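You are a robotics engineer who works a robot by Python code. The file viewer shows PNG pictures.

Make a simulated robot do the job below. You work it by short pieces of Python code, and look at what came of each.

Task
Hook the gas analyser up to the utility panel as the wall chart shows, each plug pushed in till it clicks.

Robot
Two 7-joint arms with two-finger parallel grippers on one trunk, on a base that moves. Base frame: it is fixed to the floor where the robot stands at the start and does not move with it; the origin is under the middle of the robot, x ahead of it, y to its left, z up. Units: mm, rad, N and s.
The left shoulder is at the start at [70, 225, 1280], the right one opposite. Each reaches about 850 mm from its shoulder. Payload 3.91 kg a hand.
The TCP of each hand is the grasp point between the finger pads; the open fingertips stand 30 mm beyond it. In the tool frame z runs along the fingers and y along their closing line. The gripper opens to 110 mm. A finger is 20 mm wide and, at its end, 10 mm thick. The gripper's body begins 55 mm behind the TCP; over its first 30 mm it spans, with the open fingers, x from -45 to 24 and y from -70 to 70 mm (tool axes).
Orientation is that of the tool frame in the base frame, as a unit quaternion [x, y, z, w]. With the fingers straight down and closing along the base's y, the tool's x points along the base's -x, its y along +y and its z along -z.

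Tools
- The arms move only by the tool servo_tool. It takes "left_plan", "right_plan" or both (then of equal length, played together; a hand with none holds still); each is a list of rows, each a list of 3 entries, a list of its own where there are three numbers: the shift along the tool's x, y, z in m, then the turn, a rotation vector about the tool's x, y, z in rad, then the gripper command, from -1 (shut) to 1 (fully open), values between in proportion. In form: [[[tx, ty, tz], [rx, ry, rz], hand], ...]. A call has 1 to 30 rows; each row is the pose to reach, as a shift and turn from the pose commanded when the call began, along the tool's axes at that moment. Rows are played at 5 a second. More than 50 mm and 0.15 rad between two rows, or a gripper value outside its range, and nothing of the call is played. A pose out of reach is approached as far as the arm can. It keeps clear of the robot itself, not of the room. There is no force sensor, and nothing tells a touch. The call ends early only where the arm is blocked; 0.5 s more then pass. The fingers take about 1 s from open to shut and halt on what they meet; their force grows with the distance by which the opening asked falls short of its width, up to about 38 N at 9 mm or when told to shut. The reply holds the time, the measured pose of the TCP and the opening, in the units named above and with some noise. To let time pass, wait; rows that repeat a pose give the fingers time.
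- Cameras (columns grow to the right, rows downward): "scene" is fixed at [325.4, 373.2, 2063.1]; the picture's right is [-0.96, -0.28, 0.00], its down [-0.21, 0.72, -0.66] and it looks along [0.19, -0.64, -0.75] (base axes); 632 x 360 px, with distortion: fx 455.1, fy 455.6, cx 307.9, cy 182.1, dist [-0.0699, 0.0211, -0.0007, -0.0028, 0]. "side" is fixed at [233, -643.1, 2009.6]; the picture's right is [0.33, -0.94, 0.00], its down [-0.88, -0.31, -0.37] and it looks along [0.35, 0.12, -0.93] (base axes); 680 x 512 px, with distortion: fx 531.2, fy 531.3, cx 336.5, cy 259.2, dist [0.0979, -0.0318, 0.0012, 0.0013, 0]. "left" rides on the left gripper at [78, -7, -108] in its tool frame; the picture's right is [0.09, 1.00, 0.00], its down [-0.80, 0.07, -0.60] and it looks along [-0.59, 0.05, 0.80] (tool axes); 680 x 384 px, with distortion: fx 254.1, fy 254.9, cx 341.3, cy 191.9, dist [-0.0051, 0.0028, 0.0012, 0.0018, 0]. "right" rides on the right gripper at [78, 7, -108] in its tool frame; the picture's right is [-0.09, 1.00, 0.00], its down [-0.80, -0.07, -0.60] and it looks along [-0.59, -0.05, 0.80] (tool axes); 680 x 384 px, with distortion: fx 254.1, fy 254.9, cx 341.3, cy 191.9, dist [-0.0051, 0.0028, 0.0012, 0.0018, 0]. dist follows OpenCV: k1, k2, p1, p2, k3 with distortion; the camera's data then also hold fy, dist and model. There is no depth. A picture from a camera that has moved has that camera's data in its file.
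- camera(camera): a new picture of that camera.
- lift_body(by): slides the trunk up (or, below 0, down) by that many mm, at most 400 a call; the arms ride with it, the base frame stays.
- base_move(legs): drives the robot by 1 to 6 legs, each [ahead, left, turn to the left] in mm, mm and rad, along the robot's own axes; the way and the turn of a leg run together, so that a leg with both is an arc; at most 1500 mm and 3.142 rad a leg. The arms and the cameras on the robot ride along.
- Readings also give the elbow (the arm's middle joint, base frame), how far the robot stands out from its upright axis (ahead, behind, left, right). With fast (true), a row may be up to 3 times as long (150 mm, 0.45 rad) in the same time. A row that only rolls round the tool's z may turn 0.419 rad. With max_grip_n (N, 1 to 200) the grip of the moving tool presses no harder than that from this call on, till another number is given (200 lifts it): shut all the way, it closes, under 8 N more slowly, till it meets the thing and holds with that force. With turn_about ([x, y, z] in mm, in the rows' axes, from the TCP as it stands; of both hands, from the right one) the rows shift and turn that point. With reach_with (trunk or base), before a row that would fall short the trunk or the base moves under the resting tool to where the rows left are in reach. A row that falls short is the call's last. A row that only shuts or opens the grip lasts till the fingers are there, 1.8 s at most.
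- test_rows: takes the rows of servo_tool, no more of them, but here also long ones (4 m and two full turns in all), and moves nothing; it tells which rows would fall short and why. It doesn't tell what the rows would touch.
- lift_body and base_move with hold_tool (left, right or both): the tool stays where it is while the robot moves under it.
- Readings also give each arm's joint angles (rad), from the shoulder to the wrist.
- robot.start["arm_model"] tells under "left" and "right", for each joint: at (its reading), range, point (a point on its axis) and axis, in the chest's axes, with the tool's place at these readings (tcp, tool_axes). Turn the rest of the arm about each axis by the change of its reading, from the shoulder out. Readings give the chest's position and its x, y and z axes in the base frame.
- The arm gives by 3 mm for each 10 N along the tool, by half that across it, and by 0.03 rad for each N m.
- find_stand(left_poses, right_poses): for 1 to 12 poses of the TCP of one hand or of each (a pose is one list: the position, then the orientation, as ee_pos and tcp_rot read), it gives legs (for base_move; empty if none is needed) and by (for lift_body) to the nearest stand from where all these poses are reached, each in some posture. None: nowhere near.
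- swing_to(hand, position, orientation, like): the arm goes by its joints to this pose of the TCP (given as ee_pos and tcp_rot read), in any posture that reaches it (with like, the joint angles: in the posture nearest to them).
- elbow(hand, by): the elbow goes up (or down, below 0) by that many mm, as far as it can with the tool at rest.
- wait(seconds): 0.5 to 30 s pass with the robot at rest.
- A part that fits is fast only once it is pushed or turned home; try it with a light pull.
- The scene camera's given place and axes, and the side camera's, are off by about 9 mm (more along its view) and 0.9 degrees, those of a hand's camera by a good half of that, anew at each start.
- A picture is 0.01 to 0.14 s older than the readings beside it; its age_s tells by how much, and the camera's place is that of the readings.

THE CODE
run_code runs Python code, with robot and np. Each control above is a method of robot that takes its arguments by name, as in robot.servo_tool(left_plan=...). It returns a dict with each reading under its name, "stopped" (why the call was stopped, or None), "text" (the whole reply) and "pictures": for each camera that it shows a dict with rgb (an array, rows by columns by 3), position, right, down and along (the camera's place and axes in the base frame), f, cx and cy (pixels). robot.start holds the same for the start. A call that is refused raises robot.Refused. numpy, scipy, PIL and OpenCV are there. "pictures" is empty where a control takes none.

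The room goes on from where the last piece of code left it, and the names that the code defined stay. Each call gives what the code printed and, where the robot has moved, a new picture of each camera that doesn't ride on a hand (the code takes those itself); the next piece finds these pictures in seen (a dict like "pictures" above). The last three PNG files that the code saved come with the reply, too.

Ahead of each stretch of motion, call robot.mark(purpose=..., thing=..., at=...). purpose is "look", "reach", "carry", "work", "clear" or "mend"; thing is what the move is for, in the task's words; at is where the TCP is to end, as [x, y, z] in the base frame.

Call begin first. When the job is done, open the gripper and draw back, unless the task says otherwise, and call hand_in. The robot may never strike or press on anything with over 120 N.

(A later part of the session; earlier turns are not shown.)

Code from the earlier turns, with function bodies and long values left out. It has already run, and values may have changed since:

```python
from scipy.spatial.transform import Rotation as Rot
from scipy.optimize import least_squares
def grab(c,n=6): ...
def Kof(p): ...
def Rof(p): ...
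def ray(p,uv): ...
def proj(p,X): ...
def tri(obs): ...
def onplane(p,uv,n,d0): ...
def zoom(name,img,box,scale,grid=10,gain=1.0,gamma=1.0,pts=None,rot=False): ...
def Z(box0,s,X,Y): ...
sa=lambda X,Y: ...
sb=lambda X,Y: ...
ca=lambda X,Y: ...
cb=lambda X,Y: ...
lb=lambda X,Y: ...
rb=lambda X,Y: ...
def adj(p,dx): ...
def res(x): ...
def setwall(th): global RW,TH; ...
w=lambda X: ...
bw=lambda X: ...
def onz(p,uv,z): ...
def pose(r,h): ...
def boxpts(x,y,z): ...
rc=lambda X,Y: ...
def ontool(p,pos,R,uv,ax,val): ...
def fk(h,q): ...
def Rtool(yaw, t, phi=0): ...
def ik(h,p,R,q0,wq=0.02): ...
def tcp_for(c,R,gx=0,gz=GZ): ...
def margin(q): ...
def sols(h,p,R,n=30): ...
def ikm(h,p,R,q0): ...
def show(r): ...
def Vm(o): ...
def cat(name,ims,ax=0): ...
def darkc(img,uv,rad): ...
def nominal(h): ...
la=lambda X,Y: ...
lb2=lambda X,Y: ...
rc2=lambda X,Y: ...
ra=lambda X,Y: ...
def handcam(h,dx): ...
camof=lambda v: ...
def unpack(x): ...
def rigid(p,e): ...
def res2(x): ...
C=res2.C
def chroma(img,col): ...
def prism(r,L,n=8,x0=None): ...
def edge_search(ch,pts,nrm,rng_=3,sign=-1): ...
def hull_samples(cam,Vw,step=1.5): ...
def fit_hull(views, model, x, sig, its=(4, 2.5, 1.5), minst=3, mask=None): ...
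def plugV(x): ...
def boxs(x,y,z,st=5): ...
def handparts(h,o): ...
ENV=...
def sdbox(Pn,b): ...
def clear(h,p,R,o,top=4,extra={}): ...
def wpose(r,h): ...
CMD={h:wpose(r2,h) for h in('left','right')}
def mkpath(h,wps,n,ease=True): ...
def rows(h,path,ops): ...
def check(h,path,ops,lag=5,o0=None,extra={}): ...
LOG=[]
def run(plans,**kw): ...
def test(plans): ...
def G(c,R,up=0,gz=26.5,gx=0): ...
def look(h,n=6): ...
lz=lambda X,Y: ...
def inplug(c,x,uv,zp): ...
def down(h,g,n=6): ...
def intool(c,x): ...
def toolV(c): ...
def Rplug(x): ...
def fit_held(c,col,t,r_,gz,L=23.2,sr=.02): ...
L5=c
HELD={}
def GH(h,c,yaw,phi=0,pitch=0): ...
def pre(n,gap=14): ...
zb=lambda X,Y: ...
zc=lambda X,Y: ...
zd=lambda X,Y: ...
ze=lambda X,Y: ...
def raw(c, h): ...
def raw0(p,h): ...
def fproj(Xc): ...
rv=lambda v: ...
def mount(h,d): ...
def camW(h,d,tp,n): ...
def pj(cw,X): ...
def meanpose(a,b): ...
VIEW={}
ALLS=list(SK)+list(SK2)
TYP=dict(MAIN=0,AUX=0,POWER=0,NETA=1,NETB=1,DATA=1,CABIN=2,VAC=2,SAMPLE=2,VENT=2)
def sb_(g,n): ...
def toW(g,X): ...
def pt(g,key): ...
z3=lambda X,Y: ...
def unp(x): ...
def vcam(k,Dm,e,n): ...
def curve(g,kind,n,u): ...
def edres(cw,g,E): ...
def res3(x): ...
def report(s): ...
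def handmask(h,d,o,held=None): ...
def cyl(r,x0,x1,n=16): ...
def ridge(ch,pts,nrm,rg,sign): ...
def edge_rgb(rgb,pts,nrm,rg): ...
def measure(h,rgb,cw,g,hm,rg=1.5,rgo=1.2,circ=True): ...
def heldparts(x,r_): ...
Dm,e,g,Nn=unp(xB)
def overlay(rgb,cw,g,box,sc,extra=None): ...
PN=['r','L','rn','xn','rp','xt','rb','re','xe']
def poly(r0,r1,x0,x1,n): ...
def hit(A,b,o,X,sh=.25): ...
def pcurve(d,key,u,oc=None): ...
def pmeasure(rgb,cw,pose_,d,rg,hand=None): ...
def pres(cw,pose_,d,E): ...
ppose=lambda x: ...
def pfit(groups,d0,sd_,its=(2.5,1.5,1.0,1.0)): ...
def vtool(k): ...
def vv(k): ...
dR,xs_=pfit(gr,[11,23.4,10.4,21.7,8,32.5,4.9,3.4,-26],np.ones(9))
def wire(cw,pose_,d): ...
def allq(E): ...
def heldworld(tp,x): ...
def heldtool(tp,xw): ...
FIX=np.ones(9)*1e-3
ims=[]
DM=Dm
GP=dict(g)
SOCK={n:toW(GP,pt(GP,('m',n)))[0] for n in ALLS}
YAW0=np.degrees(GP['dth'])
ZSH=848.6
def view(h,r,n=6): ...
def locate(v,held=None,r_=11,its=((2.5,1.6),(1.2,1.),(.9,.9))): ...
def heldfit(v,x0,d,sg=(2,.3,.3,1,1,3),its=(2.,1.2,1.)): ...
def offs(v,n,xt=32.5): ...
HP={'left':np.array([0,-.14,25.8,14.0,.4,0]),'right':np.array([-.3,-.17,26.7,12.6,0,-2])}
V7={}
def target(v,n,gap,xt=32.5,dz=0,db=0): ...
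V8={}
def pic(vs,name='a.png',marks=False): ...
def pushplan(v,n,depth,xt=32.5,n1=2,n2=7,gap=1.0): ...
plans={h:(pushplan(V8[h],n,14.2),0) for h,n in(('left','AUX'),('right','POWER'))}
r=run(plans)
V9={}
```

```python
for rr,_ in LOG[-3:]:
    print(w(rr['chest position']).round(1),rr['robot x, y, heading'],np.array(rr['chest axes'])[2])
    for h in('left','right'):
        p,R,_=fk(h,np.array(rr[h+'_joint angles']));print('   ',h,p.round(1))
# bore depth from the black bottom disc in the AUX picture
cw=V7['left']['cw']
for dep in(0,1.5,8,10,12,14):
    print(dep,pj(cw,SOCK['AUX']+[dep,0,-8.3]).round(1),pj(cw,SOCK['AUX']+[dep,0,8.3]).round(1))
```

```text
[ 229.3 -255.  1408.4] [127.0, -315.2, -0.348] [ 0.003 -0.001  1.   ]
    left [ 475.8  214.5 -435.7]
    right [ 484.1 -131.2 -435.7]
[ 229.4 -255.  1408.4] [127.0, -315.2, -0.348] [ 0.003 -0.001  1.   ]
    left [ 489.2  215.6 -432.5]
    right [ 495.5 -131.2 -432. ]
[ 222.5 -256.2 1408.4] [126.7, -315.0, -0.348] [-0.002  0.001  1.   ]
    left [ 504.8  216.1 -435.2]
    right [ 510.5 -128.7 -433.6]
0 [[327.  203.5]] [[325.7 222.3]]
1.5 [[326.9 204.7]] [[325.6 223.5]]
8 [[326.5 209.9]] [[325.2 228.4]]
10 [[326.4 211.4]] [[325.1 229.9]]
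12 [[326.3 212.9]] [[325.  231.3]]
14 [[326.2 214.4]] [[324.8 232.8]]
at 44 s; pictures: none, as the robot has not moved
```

```python
AXW=rv([0,0,GP['dth']])[:,0]
def more(h,x,d,pitch=0,n=5,dz=0,db=0):
    p,R=CMD[h];c=p+R@x[:3]+AXW*25;out=[]
    for s_ in np.arange(1,n+1)/n:
        Q=rv([0,-np.radians(pitch)*s_,0]);out.append((c+Q@(p-c)+s_*(AXW*d+[0,db,dz]),Q@R))
    return out
plans={h:(more(h,V9[h]['held'],6,1.2),0) for h in V9}
robot.mark(purpose='work',thing='red lead plugs into AUX and POWER',at=bw(plans['left'][0][-1][0]).tolist())
r=run(plans);print(w(r['chest position']).round(1))
V10={}
for h,n in(('left','AUX'),('right','POWER')):
    v=locate(view(h,r),HP[h]);heldfit(v,HP[h],dR,sg=(2,.3,.1,.6,.6,3));offs(v,n);V10[h]=v
pic(V10.values())
```

```text
stopped: None clock 45.6
  left [737.4 -49.8 973.2] err [-7.6  1.   0.3] [ 2. 18.  2.] grip 21.2 q [0.072, 0.016, -0.007, 1.681, -0.185, -1.518, 0.199]
  right [ 736.5 -394.8  972.9] err [-7.9  2.2 -1. ] [-3. 24.  0.] grip 21.1 q [0.162, 0.024, -0.188, 1.595, -0.443, -1.534, 0.614]
[ 220.2 -256.  1408.4]
  left AUX: tip-mouth [11.   -0.06 -0.23] yaw/pitch/roll [-0.28  0.25 -0.99] held [-0.02 -0.15 25.8  13.83  0.3  -1.12] n [ 1.4 -0.2 -0.6] 169 med 0.25 tool-cmd [-8.7  0.1  0.6]
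  right POWER: tip-mouth [12.82  1.85 -1.37] yaw/pitch/roll [ 0.28  0.8  -1.85] held [-0.3  -0.13 26.7  12.69 -0.01 -1.78] n [-0.9 -0.2 -0.2] 180 med 0.21 tool-cmd [-6.5  1.7 -0.2]
at 46 s; pictures: scene, side, a.png
```

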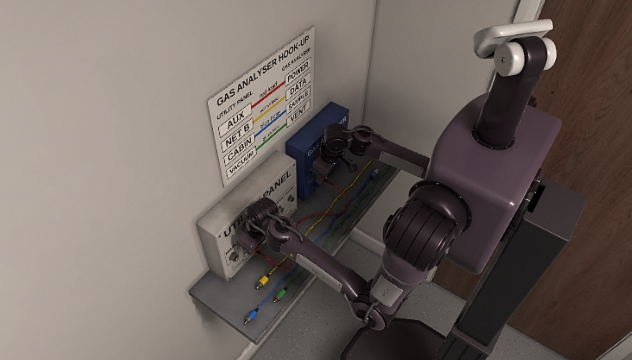

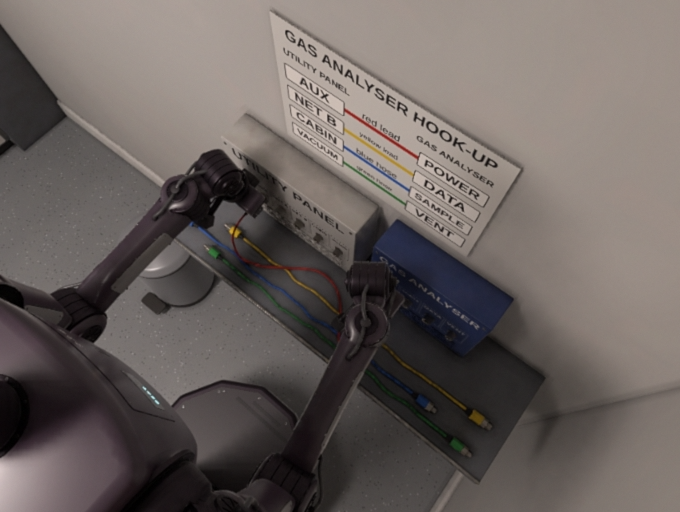

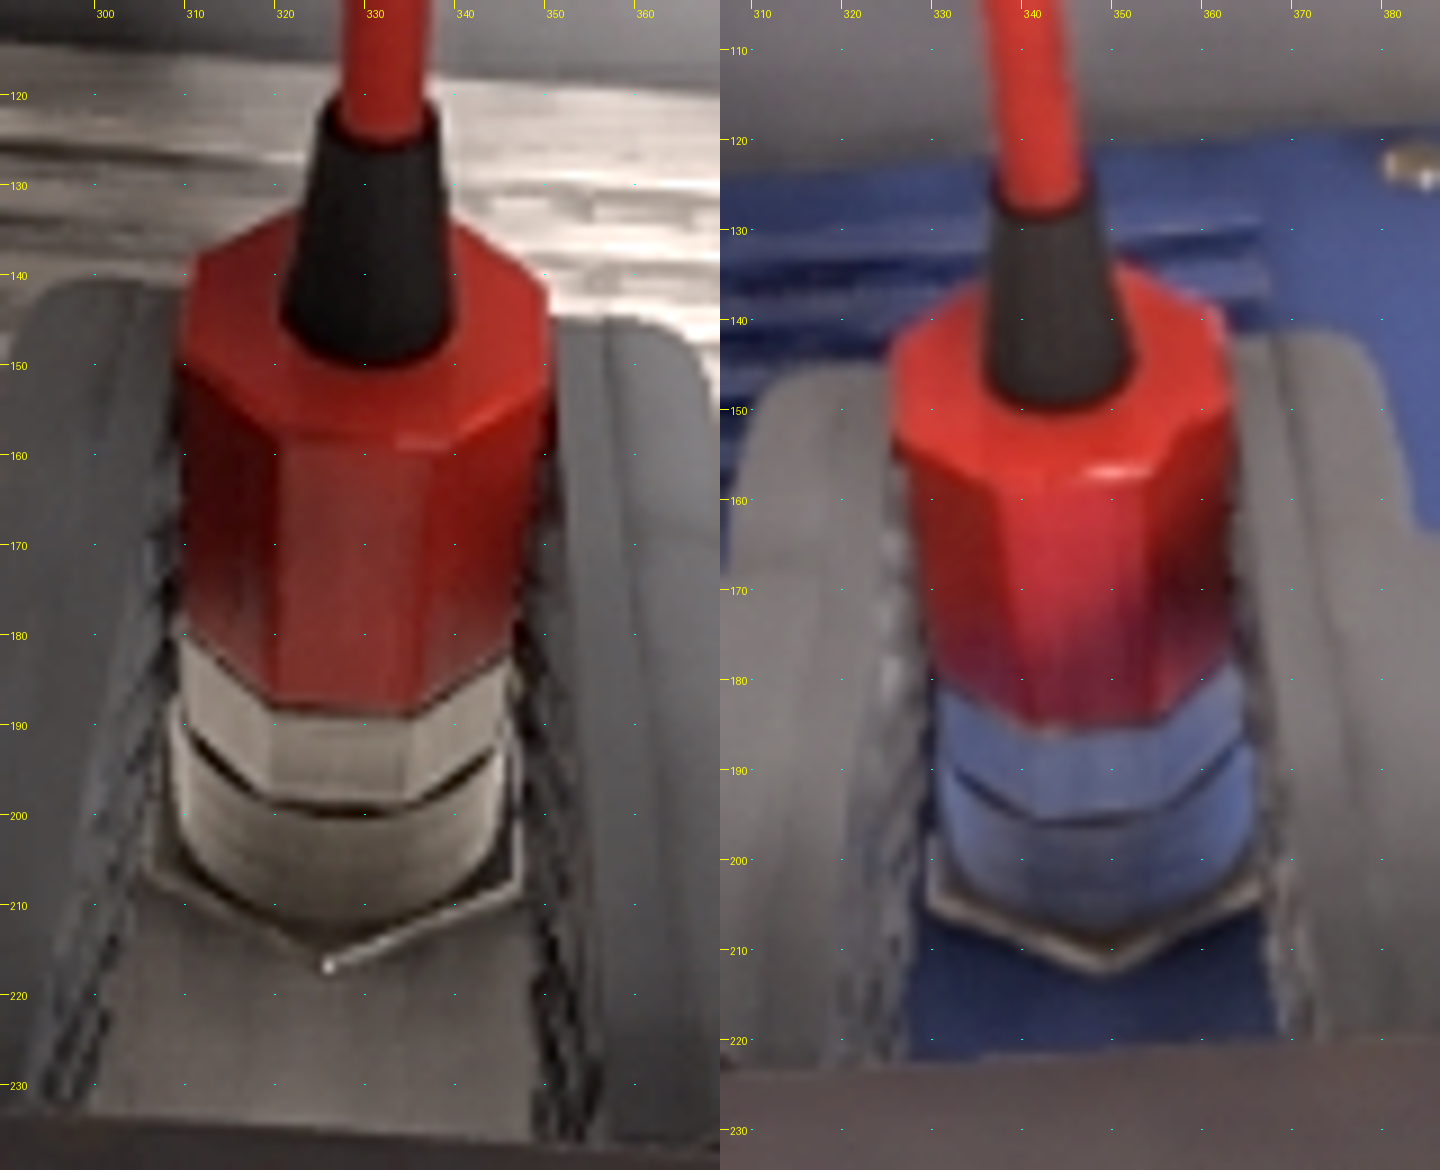

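```python
def locate2(v,held=None,r_=11):
    """locate from several starting offsets; keep the fit that explains most edges"""
    best=None;tp=v['tp']
    for st in([0,0,0],[.8,0,-.6],[.8,-1,-.6],[.8,1,-.6],[-.8,0,0],[1.6,0,0]):
        u=dict(v);u['tp']=(tp[0]+tp[1]@np.array(st,float),tp[1]);u=locate(u,held,r_)
        hm=handmask(u['h'],DM[u['h']],u['o'],heldparts(held,r_) if held is not None else None)
        with np.errstate(all='ignore'): E=measure(u['h'],u['rgb'],u['cw'],GP,hm,.9,.9)
        sc=sum((abs(a*e_[5])<.3).sum() for a,e_ in zip(edres(u['cw'],GP,E),E))
        if best is None or sc>best[0]+3: best=(sc,u)
    u=best[1];u['tp']=tp;u['n'][:3]=(u['tool'][0]-tp[0])@tp[1];u['ne']=best[0];return u
def obs(h,r,n,d,r_=11,xt=32.5,sg=(2,.3,.1,.6,.6,3)):
    v=locate2(view(h,r),HP[h],r_);heldfit(v,HP[h],d,sg=sg);v['off']=offs(v,n,xt);return v
v=locate2(V10['right'],HP['right']);heldfit(v,HP['right'],dR,sg=(2,.3,.1,.6,.6,3));offs(v,'POWER');V10['right']=v
plans={h:(more(h,V10[h]['held'],-11.3,-1.2,n=4),0) for h in V10}
robot.mark(purpose='work',thing='red lead plugs, light pull',at=bw(plans['left'][0][-1][0]).tolist())
r=run(plans);print(w(r['chest position']).round(1))
V11={h:obs(h,r,n,dR) for h,n in(('left','AUX'),('right','POWER'))}
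pic(V11.values())
```

```text
right POWER: tip-mouth [10.87  0.18  0.01] yaw/pitch/roll [ 0.06  0.12 -1.97] held [-0.3  -0.13 26.7  12.69 -0.01 -1.78] n [ 1.1 -1.7 -1.6] 233 med 0.21 tool-cmd [-8.8  0.2  0.8]
stopped: None clock 46.6
  left [737.4 -49.9 973.2] err [ 3.2  0.9 -0.4] [ 2. -3.  6.] grip 21.2 q [0.049, 0.014, -0.007, 1.714, -0.182, -1.522, 0.202]
  right [ 736.6 -394.9  973. ] err [ 2.9  2.1 -1.5] [1. 4. 1.] grip 21.1 q [0.141, 0.019, -0.178, 1.627, -0.445, -1.545, 0.609]
[ 228.3 -254.8 1409.1]
  left AUX: tip-mouth [10.99 -0.01 -0.19] yaw/pitch/roll [-0.01  0.14 -0.87] held [-0.01 -0.13 25.8  13.76  0.31 -0.92] n [ 0.8 -0.  -0.3] 156 med 0.26 tool-cmd [ 2.1 -0.1 -0.1]
  right POWER: tip-mouth [10.81  0.24 -0.09] yaw/pitch/roll [ 0.02  0.47 -1.83] held [-0.31 -0.11 26.7  12.78  0.06 -1.94] n [ 1.  -1.2 -0.7] 230 med 0.23 tool-cmd [2.  0.2 0.2]
at 47 s; pictures: scene, side, a.png
```

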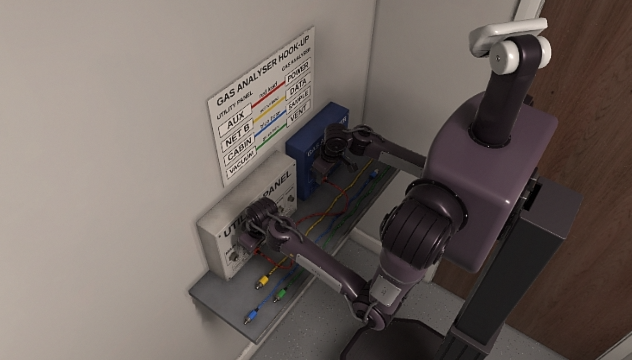

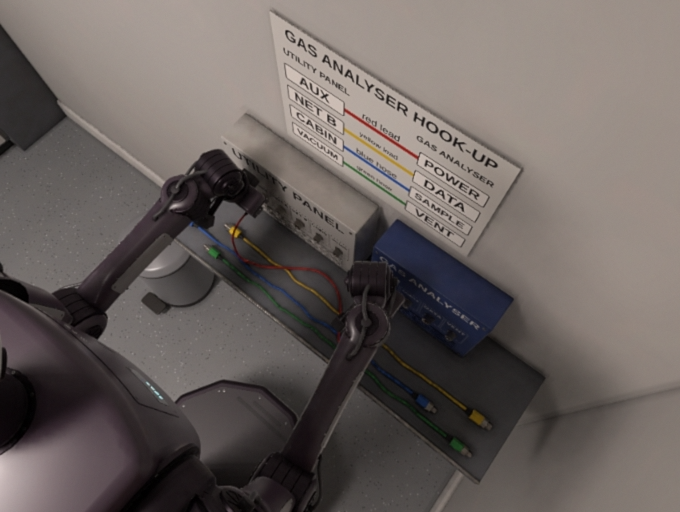

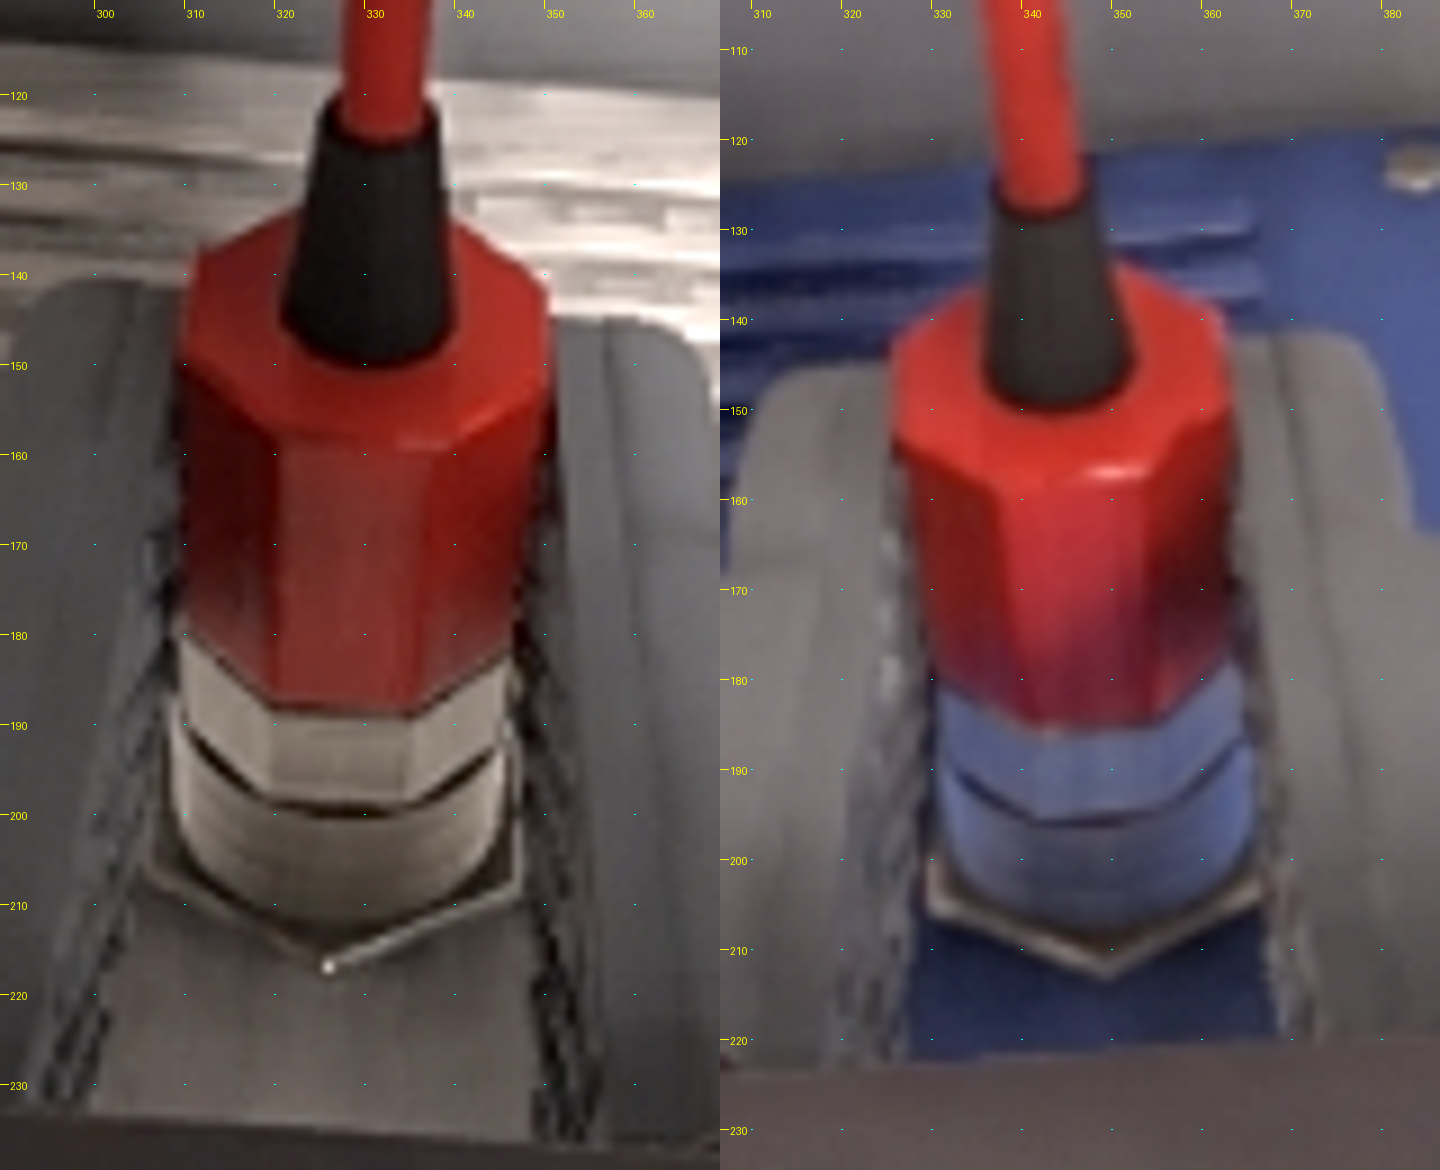

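```python
F1={c:grab(c,8) for c in('side','scene')}
def fixcam(c,p):
    q=dict(C[c]);q['rgb']=p['rgb'];return q
Cs={c:fixcam(c,F1[c]) for c in F1}
zoom('a.png',F1['side']['rgb'],(170,180,400,380),6,gain=1.8,gamma=.8)
zoom('b.png',F1['scene']['rgb'],(220,160,400,330),7,gain=1.8,gamma=.8)
cat('c.png',[zoom(None,V11[h]['rgb'],(0,0,680,250),2,grid=20,gain=1.6,gamma=.8) for h in V11],1)
dY0=np.array([9.1,24.2,9.1,21.3,6,31.5,5.2,3.1,-26.5])
Vl5=dict(h='left',rgb=L5['rgb'],tc=L5['tool'],te=wpose(LOG[3][0],'left'),o=31.);Vl5['tp']=meanpose(Vl5['tc'],Vl5['te'])
dY,xy=pfit([(np.array([690.3,-24,857.7,90,0,0]),np.array([3,3,.3,4,.5,3]),[(V7['left']['rgb'],V7['left']['cw'],None),(V8['left']['rgb'],V8['left']['cw'],None)]),(np.array([690.3,-697.3,857.7,-89.5,0,0]),np.array([3,3,.3,4,.5,3]),[vv('r2')])],dY0,np.array([.3,.2,.5,.3,1,.3,.5,.3,.5]))
print(dict(zip(PN,dY.round(2))),xy.round(1),pfit.med)
```

```text
{'r': np.float64(9.32), 'L': np.float64(23.67), 'rn': np.float64(9.21), 'xn': np.float64(22.07), 'rp': np.float64(6.07), 'xt': np.float64(32.02), 'rb': np.float64(5.4), 're': np.float64(3.25), 'xe': np.float64(-26.22)} [[ 691.8  -23.4  855.9   89.8   -0.2    1.1]
 [ 690.  -696.7  857.8  -90.    -0.4    0.6]] 0.16320659198741666
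at 47 s; pictures: a.png, b.png, c.png
```

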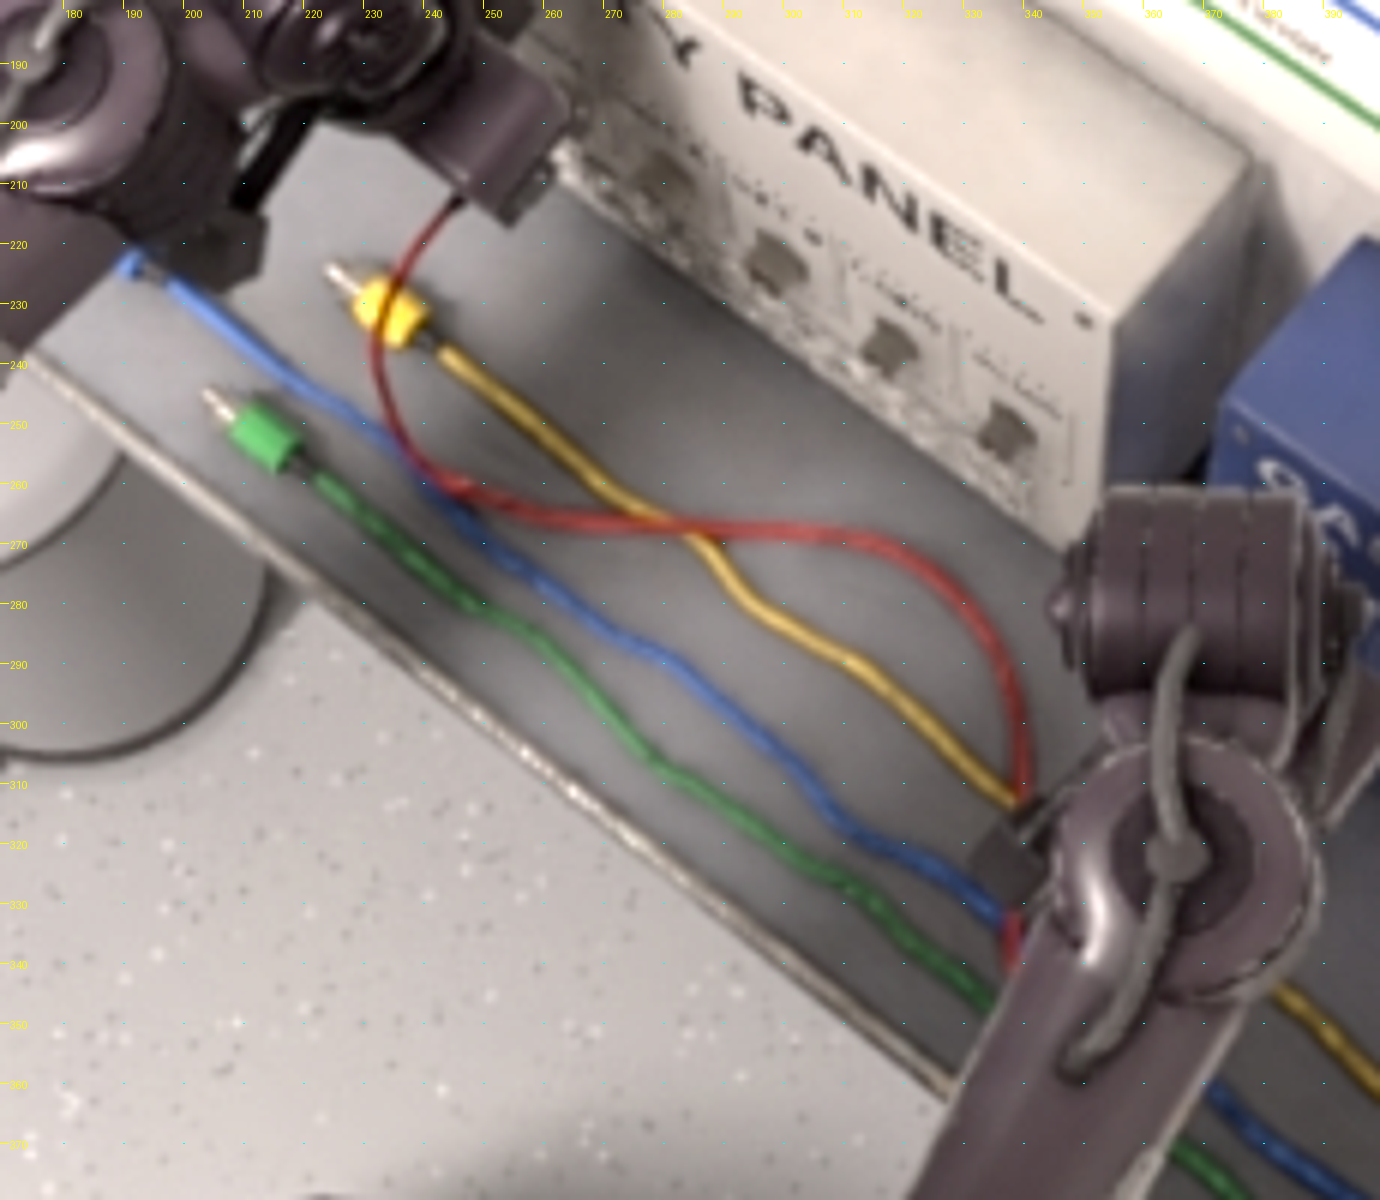

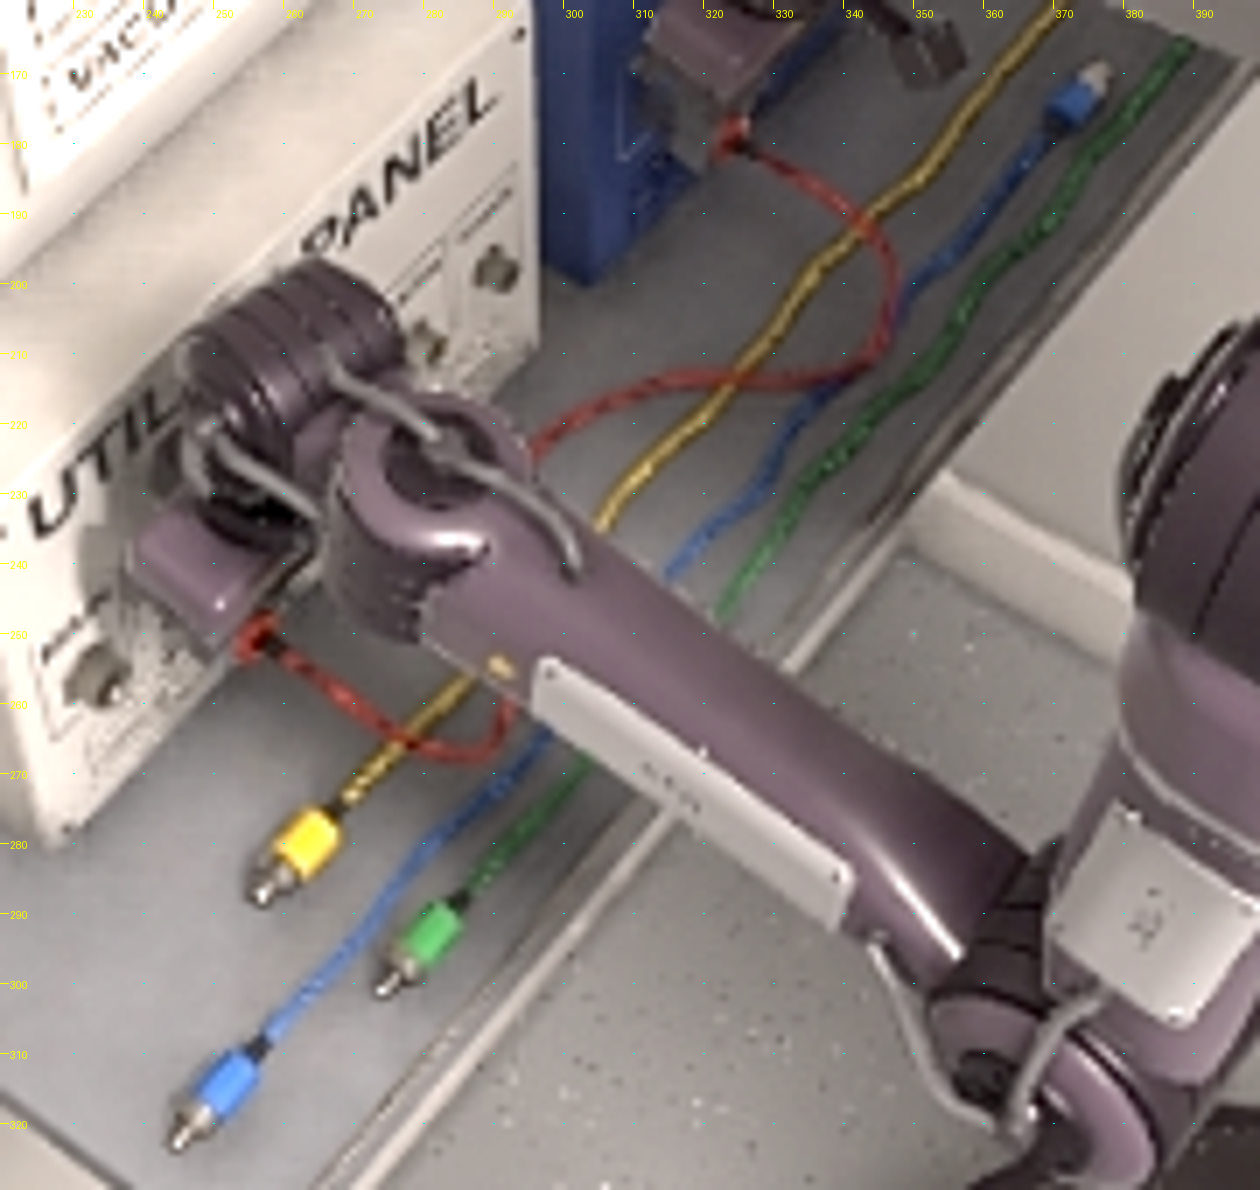

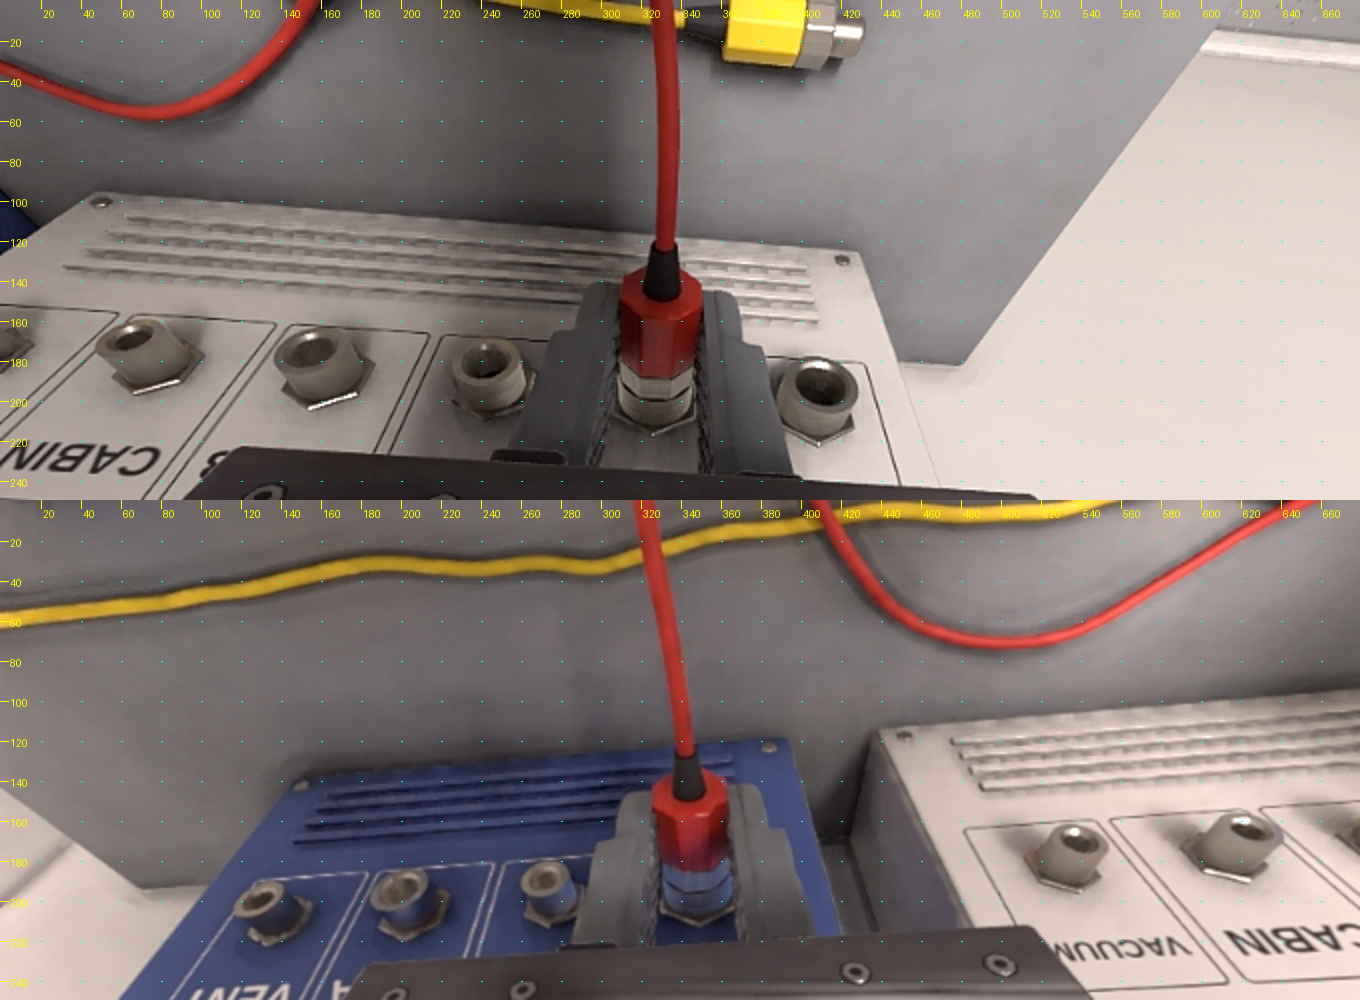

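```python
def addplug(n,r_):
    c=SOCK[n];ENV['plug'+n]=((c[0]-34,c[0]),(c[1]-r_,c[1]+r_),(c[2]-r_,c[2]+r_));ENV['boot'+n]=((c[0]-49,c[0]-34),(c[1]-5,c[1]+5),(c[2]-5,c[2]+5))
for n,c in SOCK.items():
    rr=GP['R%d'%TYP[n]];ENV[n]=((c[0],777),(c[1]-rr,c[1]+rr),(c[2]-rr,c[2]+rr))
addplug('AUX',11);addplug('POWER',11)
def curve3(cam1,uv1,cam2,uv2):
    """match polyline 1 to polyline 2 by epipolar distance"""
    U=np.array(uv2,float);t=np.linspace(0,len(U)-1,200);U=np.c_[np.interp(t,range(len(U)),U[:,0]),np.interp(t,range(len(U)),U[:,1])];out=[]
    for q in uv1:
        best=min((tri([(cam1,q),(cam2,tuple(u))]) for u in U),key=lambda a:np.abs(a[1]).sum());out.append(w(best[0]))
    return np.array(out)
s1=lambda X,Y:Z((170,180),6,X,Y);s2_=lambda X,Y:Z((220,160),7,X,Y)
cb_=curve3(Cs['side'],[s1(*q) for q in[(448,210),(410,255),(385,310),(377,370),(392,425),(430,472)]],Cs['scene'],[s2_(*q) for q in[(270,648),(330,685),(390,728),(440,750),(480,753),(503,730),(510,700)]]);print(cb_.round(0))
def addcable(name,pts):
    pts=np.array(pts,float);t=np.linspace(0,len(pts)-1,3*len(pts))
    for i,q in enumerate(np.c_[[np.interp(t,range(len(pts)),pts[:,k]) for k in range(3)]].T): ENV[f'{name}{i}']=tuple((a-3,a+3) for a in q)
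addcable('cabR',[(716,-51,948),(690,-51,944),(665,-53,930),(648,-62,905),(642,-85,875),(655,-125,857)])
RY0=Rtool(90,-14,0);RY=Rtool(-90,14,0)
def up(h,d): p,R=CMD[h];return (p-R[:,2]*d,R)
pL=mkpath('left',[up('left',30),G((700,-20,992),Rtool(35,8)),G((690,2,975),Rtool(80,-8)),G((691,-6,925),Rtool(90,-14)),G((691,-23.6,857.7),RY0,20,25)],21)
pR=mkpath('right',[up('right',30),G((705,-470,992),Rtool(-25,14)),G((690,-620,960),Rtool(-75,14)),G((690,-680,910),Rtool(-90,14)),G((690,-697,857.7),RY,20,25)],21)
plans={'left':([CMD['left']]+pL,[33]*12+[28]*10),'right':([CMD['right']]+pR,[33]*12+[28]*10)}
for h in plans: check(h,*plans[h],o0=33,lag=2)
test(plans)
```

```text
[[714. -51. 948.]
 [692. -52. 947.]
 [672. -56. 937.]
 [655. -64. 924.]
 [645. -77. 909.]
 [643. -96. 897.]]
left step 22.5 0.163 ['5.2:f/plugAUX', '5.2:f/plugAUX', '5.4:f/plugAUX', '15.0:f/plugAUX', '20.7:f/plugAUX', '25.7:f/plugAUX', '28.9:f/plugAUX', '30.6:f/plugAUX', '31.4:f/plugAUX', '29.5:b/panel', '26.3:b/panel', '24.2:b/panel', '23.3:b/panel', '23.3:b/panel', '24.2:b/panel', '25.7:b/panel', '28.5:b/panel', '29.5:b/panel', '22.9:b/MAIN', '17.0:b/MAIN', '17.0:b/MAIN', '16.7:b/plugAUX']
right step 25.4 0.143 ['5.3:f/plugPOWER', '5.3:f/plugPOWER', '7.7:f/plugPOWER', '17.5:f/plugPOWER', '23.6:f/plugPOWER', '28.2:f/plugPOWER', '39.7:f/plugPOWER', '43.0:b/ana', '40.8:b/ana', '38.6:b/ana', '36.7:b/ana', '35.1:b/ana', '33.7:b/ana', '32.6:b/ana', '31.7:b/ana', '33.8:b/ana', '34.6:b/ana', '32.2:b/ana', '36.0:w/ana', '34.4:w/ana', '24.9:f/shelf', '21.2:f/shelf']
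every row is in reach
at 47 s; pictures: scene, side
```

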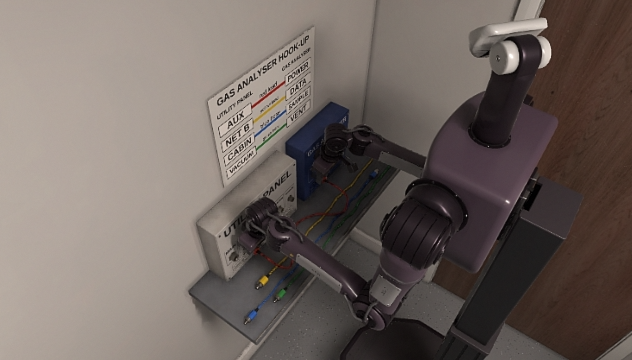

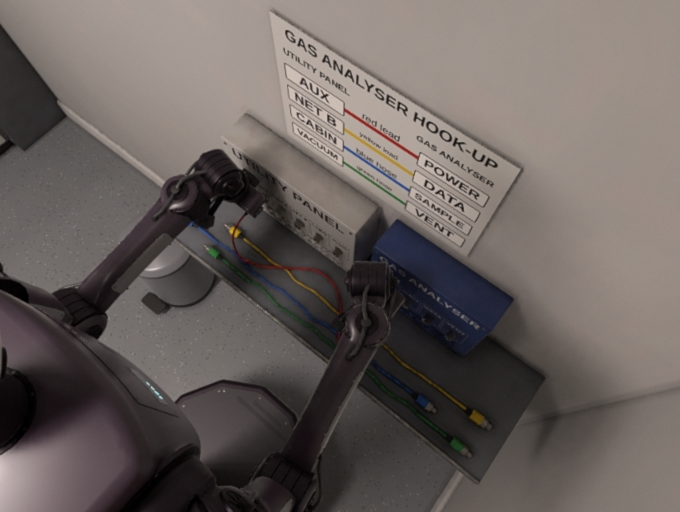

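```python
for k in [k for k in ENV if k.startswith('cabR')]: del ENV[k]
addcable('cabR',list(cb_)+[(655,-130,870)])
def release(o):
    robot.mark(purpose='clear',thing=release.thing,at=bw(CMD['left'][0]).tolist())
    return run({h:([CMD[h]],o) for h in CMD})
pL=mkpath('left',[up('left',30),G((700,-20,992),Rtool(35,8)),G((690,2,975),Rtool(80,-8)),G((691,-6,925),Rtool(90,-14)),G((691,-23.6,857.7),RY0,20,25)],24)
pR=mkpath('right',[up('right',30),G((705,-470,992),Rtool(-25,14)),G((690,-620,960),Rtool(-75,14)),G((690,-680,910),Rtool(-90,14)),G((690,-697,857.7),RY,20,25)],24)
plans={'left':(pL,[33]*12+[28]*12),'right':(pR,[33]*12+[28]*12)}
for h in plans: check(h,*plans[h],o0=33,lag=2)
release.thing='red lead plugs';r=release(33)
robot.mark(purpose='reach',thing='yellow lead plugs',at=bw(pL[-1][0]).tolist())
r=run(plans)
def shelfplug(h,r,x0,d,sz=.3):
    v=locate2(view(h,r))
    _,x=pfit([(np.array(x0,float),np.array([4,4,sz,5,.5,4]),[(v['rgb'],v['cw'],(v['tool'],v['o']))])],d,FIX,its=(4,2.5,1.5,1));v['x']=x[0];v['E']=pfit.Es[0][0]
    print(' ',h,'plug',x[0].round(2),'in tool',heldtool(v['tool'],x[0]).round(1),'med',round(pfit.med,2),pfit.n,'n',v['n'][:3].round(1),v['ne'],'tool-cmd',(v['tool'][0]-CMD[h][0]).round(1));return v
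Y1={'left':shelfplug('left',r,[691,-23.6,857.7,90,0,0],dY),'right':shelfplug('right',r,[690,-697,857.7,-90,0,0],dY)}
def pic2(vs,name='a.png'): cat(name,[zoom(None,v['rgb'],(260,60,420,240),4.5,gain=1.8,gamma=.8,pts=allq(v['E'])) for v in vs])
def full(vs,name='b.png'): cat(name,[zoom(None,v['rgb'],(0,0,680,300),1.8,grid=0,gain=1.5,gamma=.8) for v in vs],1)
pic2(Y1.values());full(Y1.values())
```

```text
left step 20.0 0.138 ['5.2:f/plugAUX', '5.2:f/plugAUX', '13.6:f/plugAUX', '18.8:f/plugAUX', '23.3:f/plugAUX', '26.8:f/plugAUX', '29.3:f/plugAUX', '30.7:f/plugAUX', '31.3:f/plugAUX', '30.5:b/panel', '27.4:b/panel', '25.1:b/panel', '23.8:b/panel', '23.2:b/panel', '23.4:b/panel', '24.1:b/panel', '25.2:b/panel', '27.5:b/panel', '29.3:b/panel', '29.5:b/panel', '20.5:b/MAIN', '17.0:b/MAIN', '17.0:b/MAIN', '16.7:b/plugAUX']
right step 21.6 0.122 ['5.3:f/plugPOWER', '6.0:f/plugPOWER', '16.1:f/plugPOWER', '21.5:f/plugPOWER', '26.1:f/plugPOWER', '30.7:f/plugPOWER', '42.4:b/ana', '42.9:b/ana', '41.0:b/ana', '39.1:b/ana', '37.4:b/ana', '35.9:b/ana', '34.6:b/ana', '33.5:b/ana', '32.6:b/ana', '31.8:b/ana', '32.8:b/ana', '34.9:b/ana', '33.6:b/ana', '32.9:b/ana', '35.4:w/ana', '33.6:f/shelf', '24.4:f/shelf', '21.2:f/shelf']
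stopped: None clock 47.7
  left [736.4 -53.2 973.2] err [ 2.2 -2.4 -0.4] [-1.  7.  2.] grip 33.2 q [0.049, 0.009, -0.003, 1.714, -0.185, -1.527, 0.197]
  right [ 736.2 -397.2  973.1] err [ 2.5 -0.3 -1.4] [ 5.  7. -1.] grip 33.3 q [0.138, 0.019, -0.178, 1.63, -0.445, -1.546, 0.609]
stopped: None clock 53.4
  left [692.  -14.8 899.4] err [ 1. -2. -2.] [2. 3. 2.] grip 28.1 q [0.159, -0.175, 0.248, 1.445, 0.723, -1.62, 0.649]
  right [ 689.5 -686.   900.4] err [-0.5  0.1 -1. ] [-1.  5.  1.] grip 28.2 q [0.094, 0.255, 0.138, 1.388, 0.03, -1.477, 1.358]
  left plug [691.16 -23.52 856.74  89.9   -0.77  -2.31] in tool [ -2.6   1.6  44.8 -14.7  -0.2  -2.5] med 0.18 155 n [ 1.1 -1.  -0.4] 27 tool-cmd [ 1.8 -2.6 -0.5]
  right plug [ 689.34 -697.32  857.56  -90.07   -0.49    1.05] in tool [-1.5  0.1 44.3 13.5 -0.2  1.3] med 0.14 146 n [0. 0. 0.] 0 tool-cmd [-0.5  1.  -1.2]
at 53 s; pictures: scene, side, a.png, b.png
```

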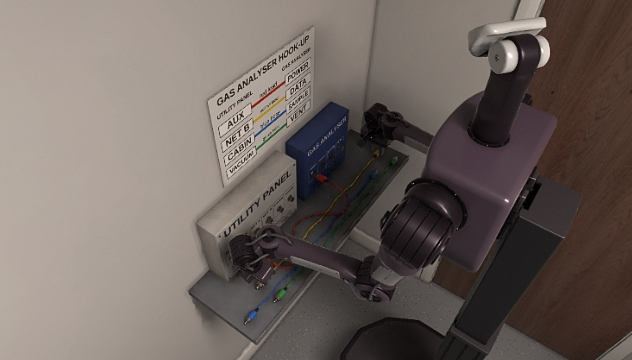

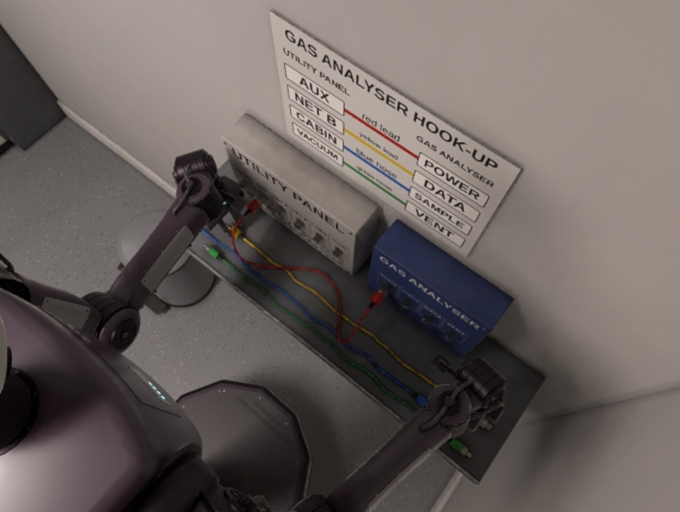

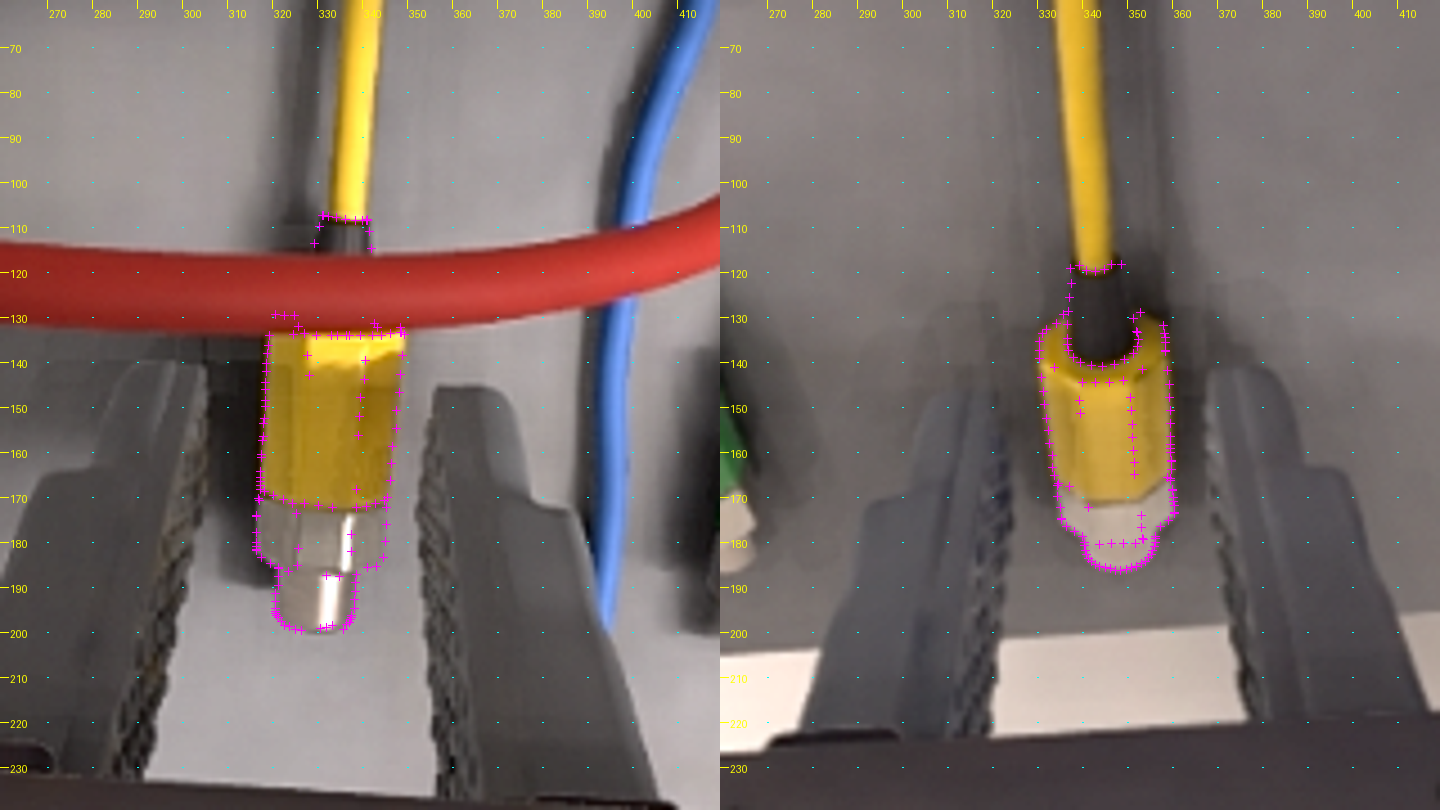

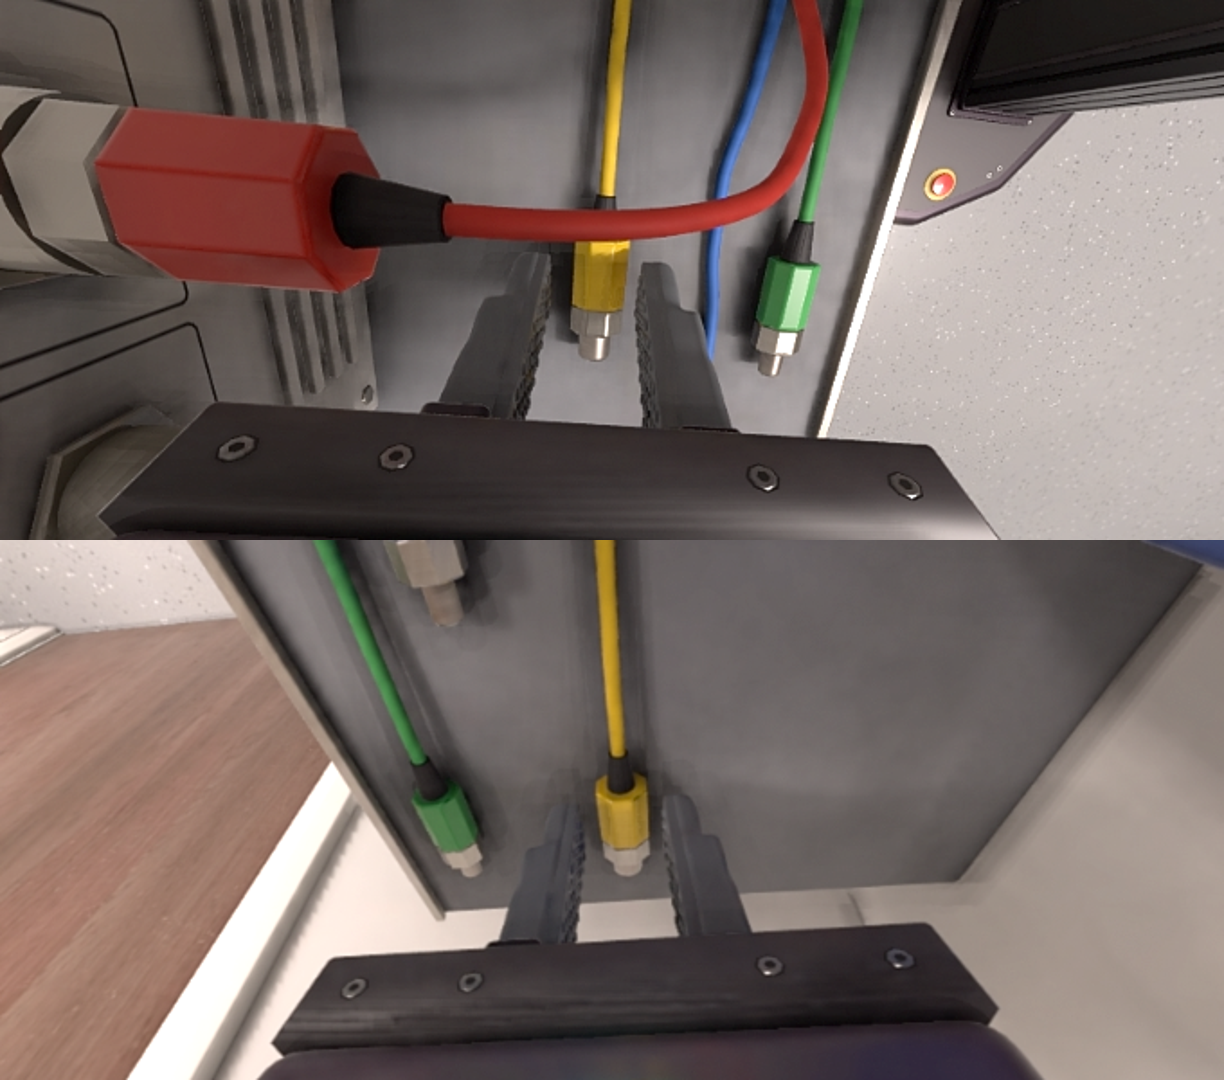

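```python
v=Y1['right'];CMD['right']=v['tool'];CMD['left']=Y1['left']['tool']
pR=mkpath('right',[G(np.r_[v['x'][:2],857.8],Rtool(v['x'][3],14,0),0,25)],5)
check('right',pR,28)
robot.mark(purpose='reach',thing='yellow lead, right plug',at=bw(pR[-1][0]).tolist())
r=run({'right':(pR+pR[-1:],[28]*5+[0])})
def gripfit(h,r,d,zrest,t=14):
    v=locate2(view(h,r),np.array([0,0,25,t,0,0.]),d[0])
    _,x=pfit([(np.r_[(v['tool'][0]+v['tool'][1]@[0,0,25])[:2],zrest,Rot.from_matrix(v['tool'][1]@Rtool(0,t).T).as_euler('ZYX',degrees=True)[0],0,0],np.array([3,3,.05,2,.7,4]),[(v['rgb'],v['cw'],(v['tool'],v['o']))])],d,FIX,its=(3,1.5,1));v['x']=x[0];v['E']=pfit.Es[0][0]
    v['held']=heldtool(v['tool'],x[0]);HP[h]=v['held'].copy();HELD[h]=v['held'].copy()
    print(' ',h,'plug',x[0].round(2),'in tool',v['held'].round(2),'med',round(pfit.med,2),pfit.n,'n',v['n'][:3].round(1),v['ne'],'tool-cmd',(v['tool'][0]-CMD[h][0]).round(1));return v
Y2=gripfit('right',r,dY,857.8);pic2([Y2])
print('side wall?',[onz(dict(C['side']),q,0).round(0) for q in [(457,480),(447,500)]])
pR=mkpath('right',[GH('right',(690,-715,880),-90),GH('right',(692,-760,918),-88),GH('right',(695,-785,945),-85)],20)
pL=mkpath('left',[G((691,-4,935),Rtool(90,-14)),G((690,-10,985),Rtool(90,-8)),G((690,-70,992),Rtool(90,6)),G((691,-112,960),Rtool(90,12)),G((691,-120,857.7),Rtool(90,14),55,25)],20)
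plans={'left':(pL,28),'right':(pR,0)}
for h in plans: check(h,*plans[h],o0=28)
test(plans)
```

```text
right step 5.7 0.002 ['18.1:f/shelf', '12.8:f/shelf', '7.4:f/shelf', '3.3:f/shelf', '1.9:f/shelf']
stopped: None clock 55.5
  left [692.3 -14.4 899.1] err [-0.6  0.9 -1.8] [1. 1. 1.] grip 28.1 q [0.161, -0.175, 0.25, 1.442, 0.723, -1.618, 0.649]
  right [ 689.6 -690.1  881.2] err [ 0.2  1.2 -0.9] [ 7. -1. -2.] grip 17.3 q [0.11, 0.25, 0.15, 1.318, 0.03, -1.419, 1.353]
  right plug [ 689.28 -696.88  857.79  -90.36    0.55    0.11] in tool [ 0.02 -0.13 24.61 14.16 -0.1   0.03] med 0.2 115 n [0. 0. 0.] 0 tool-cmd [ 0.1  0.2 -0.3]
side wall? [array([ 671., -877.,    0.]), array([ 598., -884.,    0.])]
left step 20.5 0.067 ['15.1:b/MAIN', '15.5:b/MAIN', '21.8:b/MAIN', '29.1:b/panel', '29.5:b/panel', '29.1:f/plugAUX', '30.4:b/panel', '30.5:b/panel', '30.5:b/panel', '30.5:b/panel', '30.5:b/panel', '30.5:b/panel', '30.2:b/panel', '29.8:b/panel', '29.5:b/panel', '29.5:b/panel', '29.5:b/panel', '29.5:b/panel', '29.0:f/cabR18', '27.3:f/cabR18']
right step 7.6 0.011 ['3.0:f/shelf', '6.0:f/shelf', '11.1:f/shelf', '16.9:f/shelf', '22.5:f/shelf', '27.8:f/shelf', '32.9:f/shelf', '37.7:f/shelf', '42.4:f/shelf', '47.0:f/shelf', '51.7:f/shelf', '56.5:f/shelf', '61.5:f/shelf', '58.4:b/side', '53.1:b/side', '47.8:b/side', '43.2:b/side', '40.0:b/side', '38.0:b/side', '37.4:b/side']
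every row is in reach
at 56 s; pictures: scene, side, a.png
```

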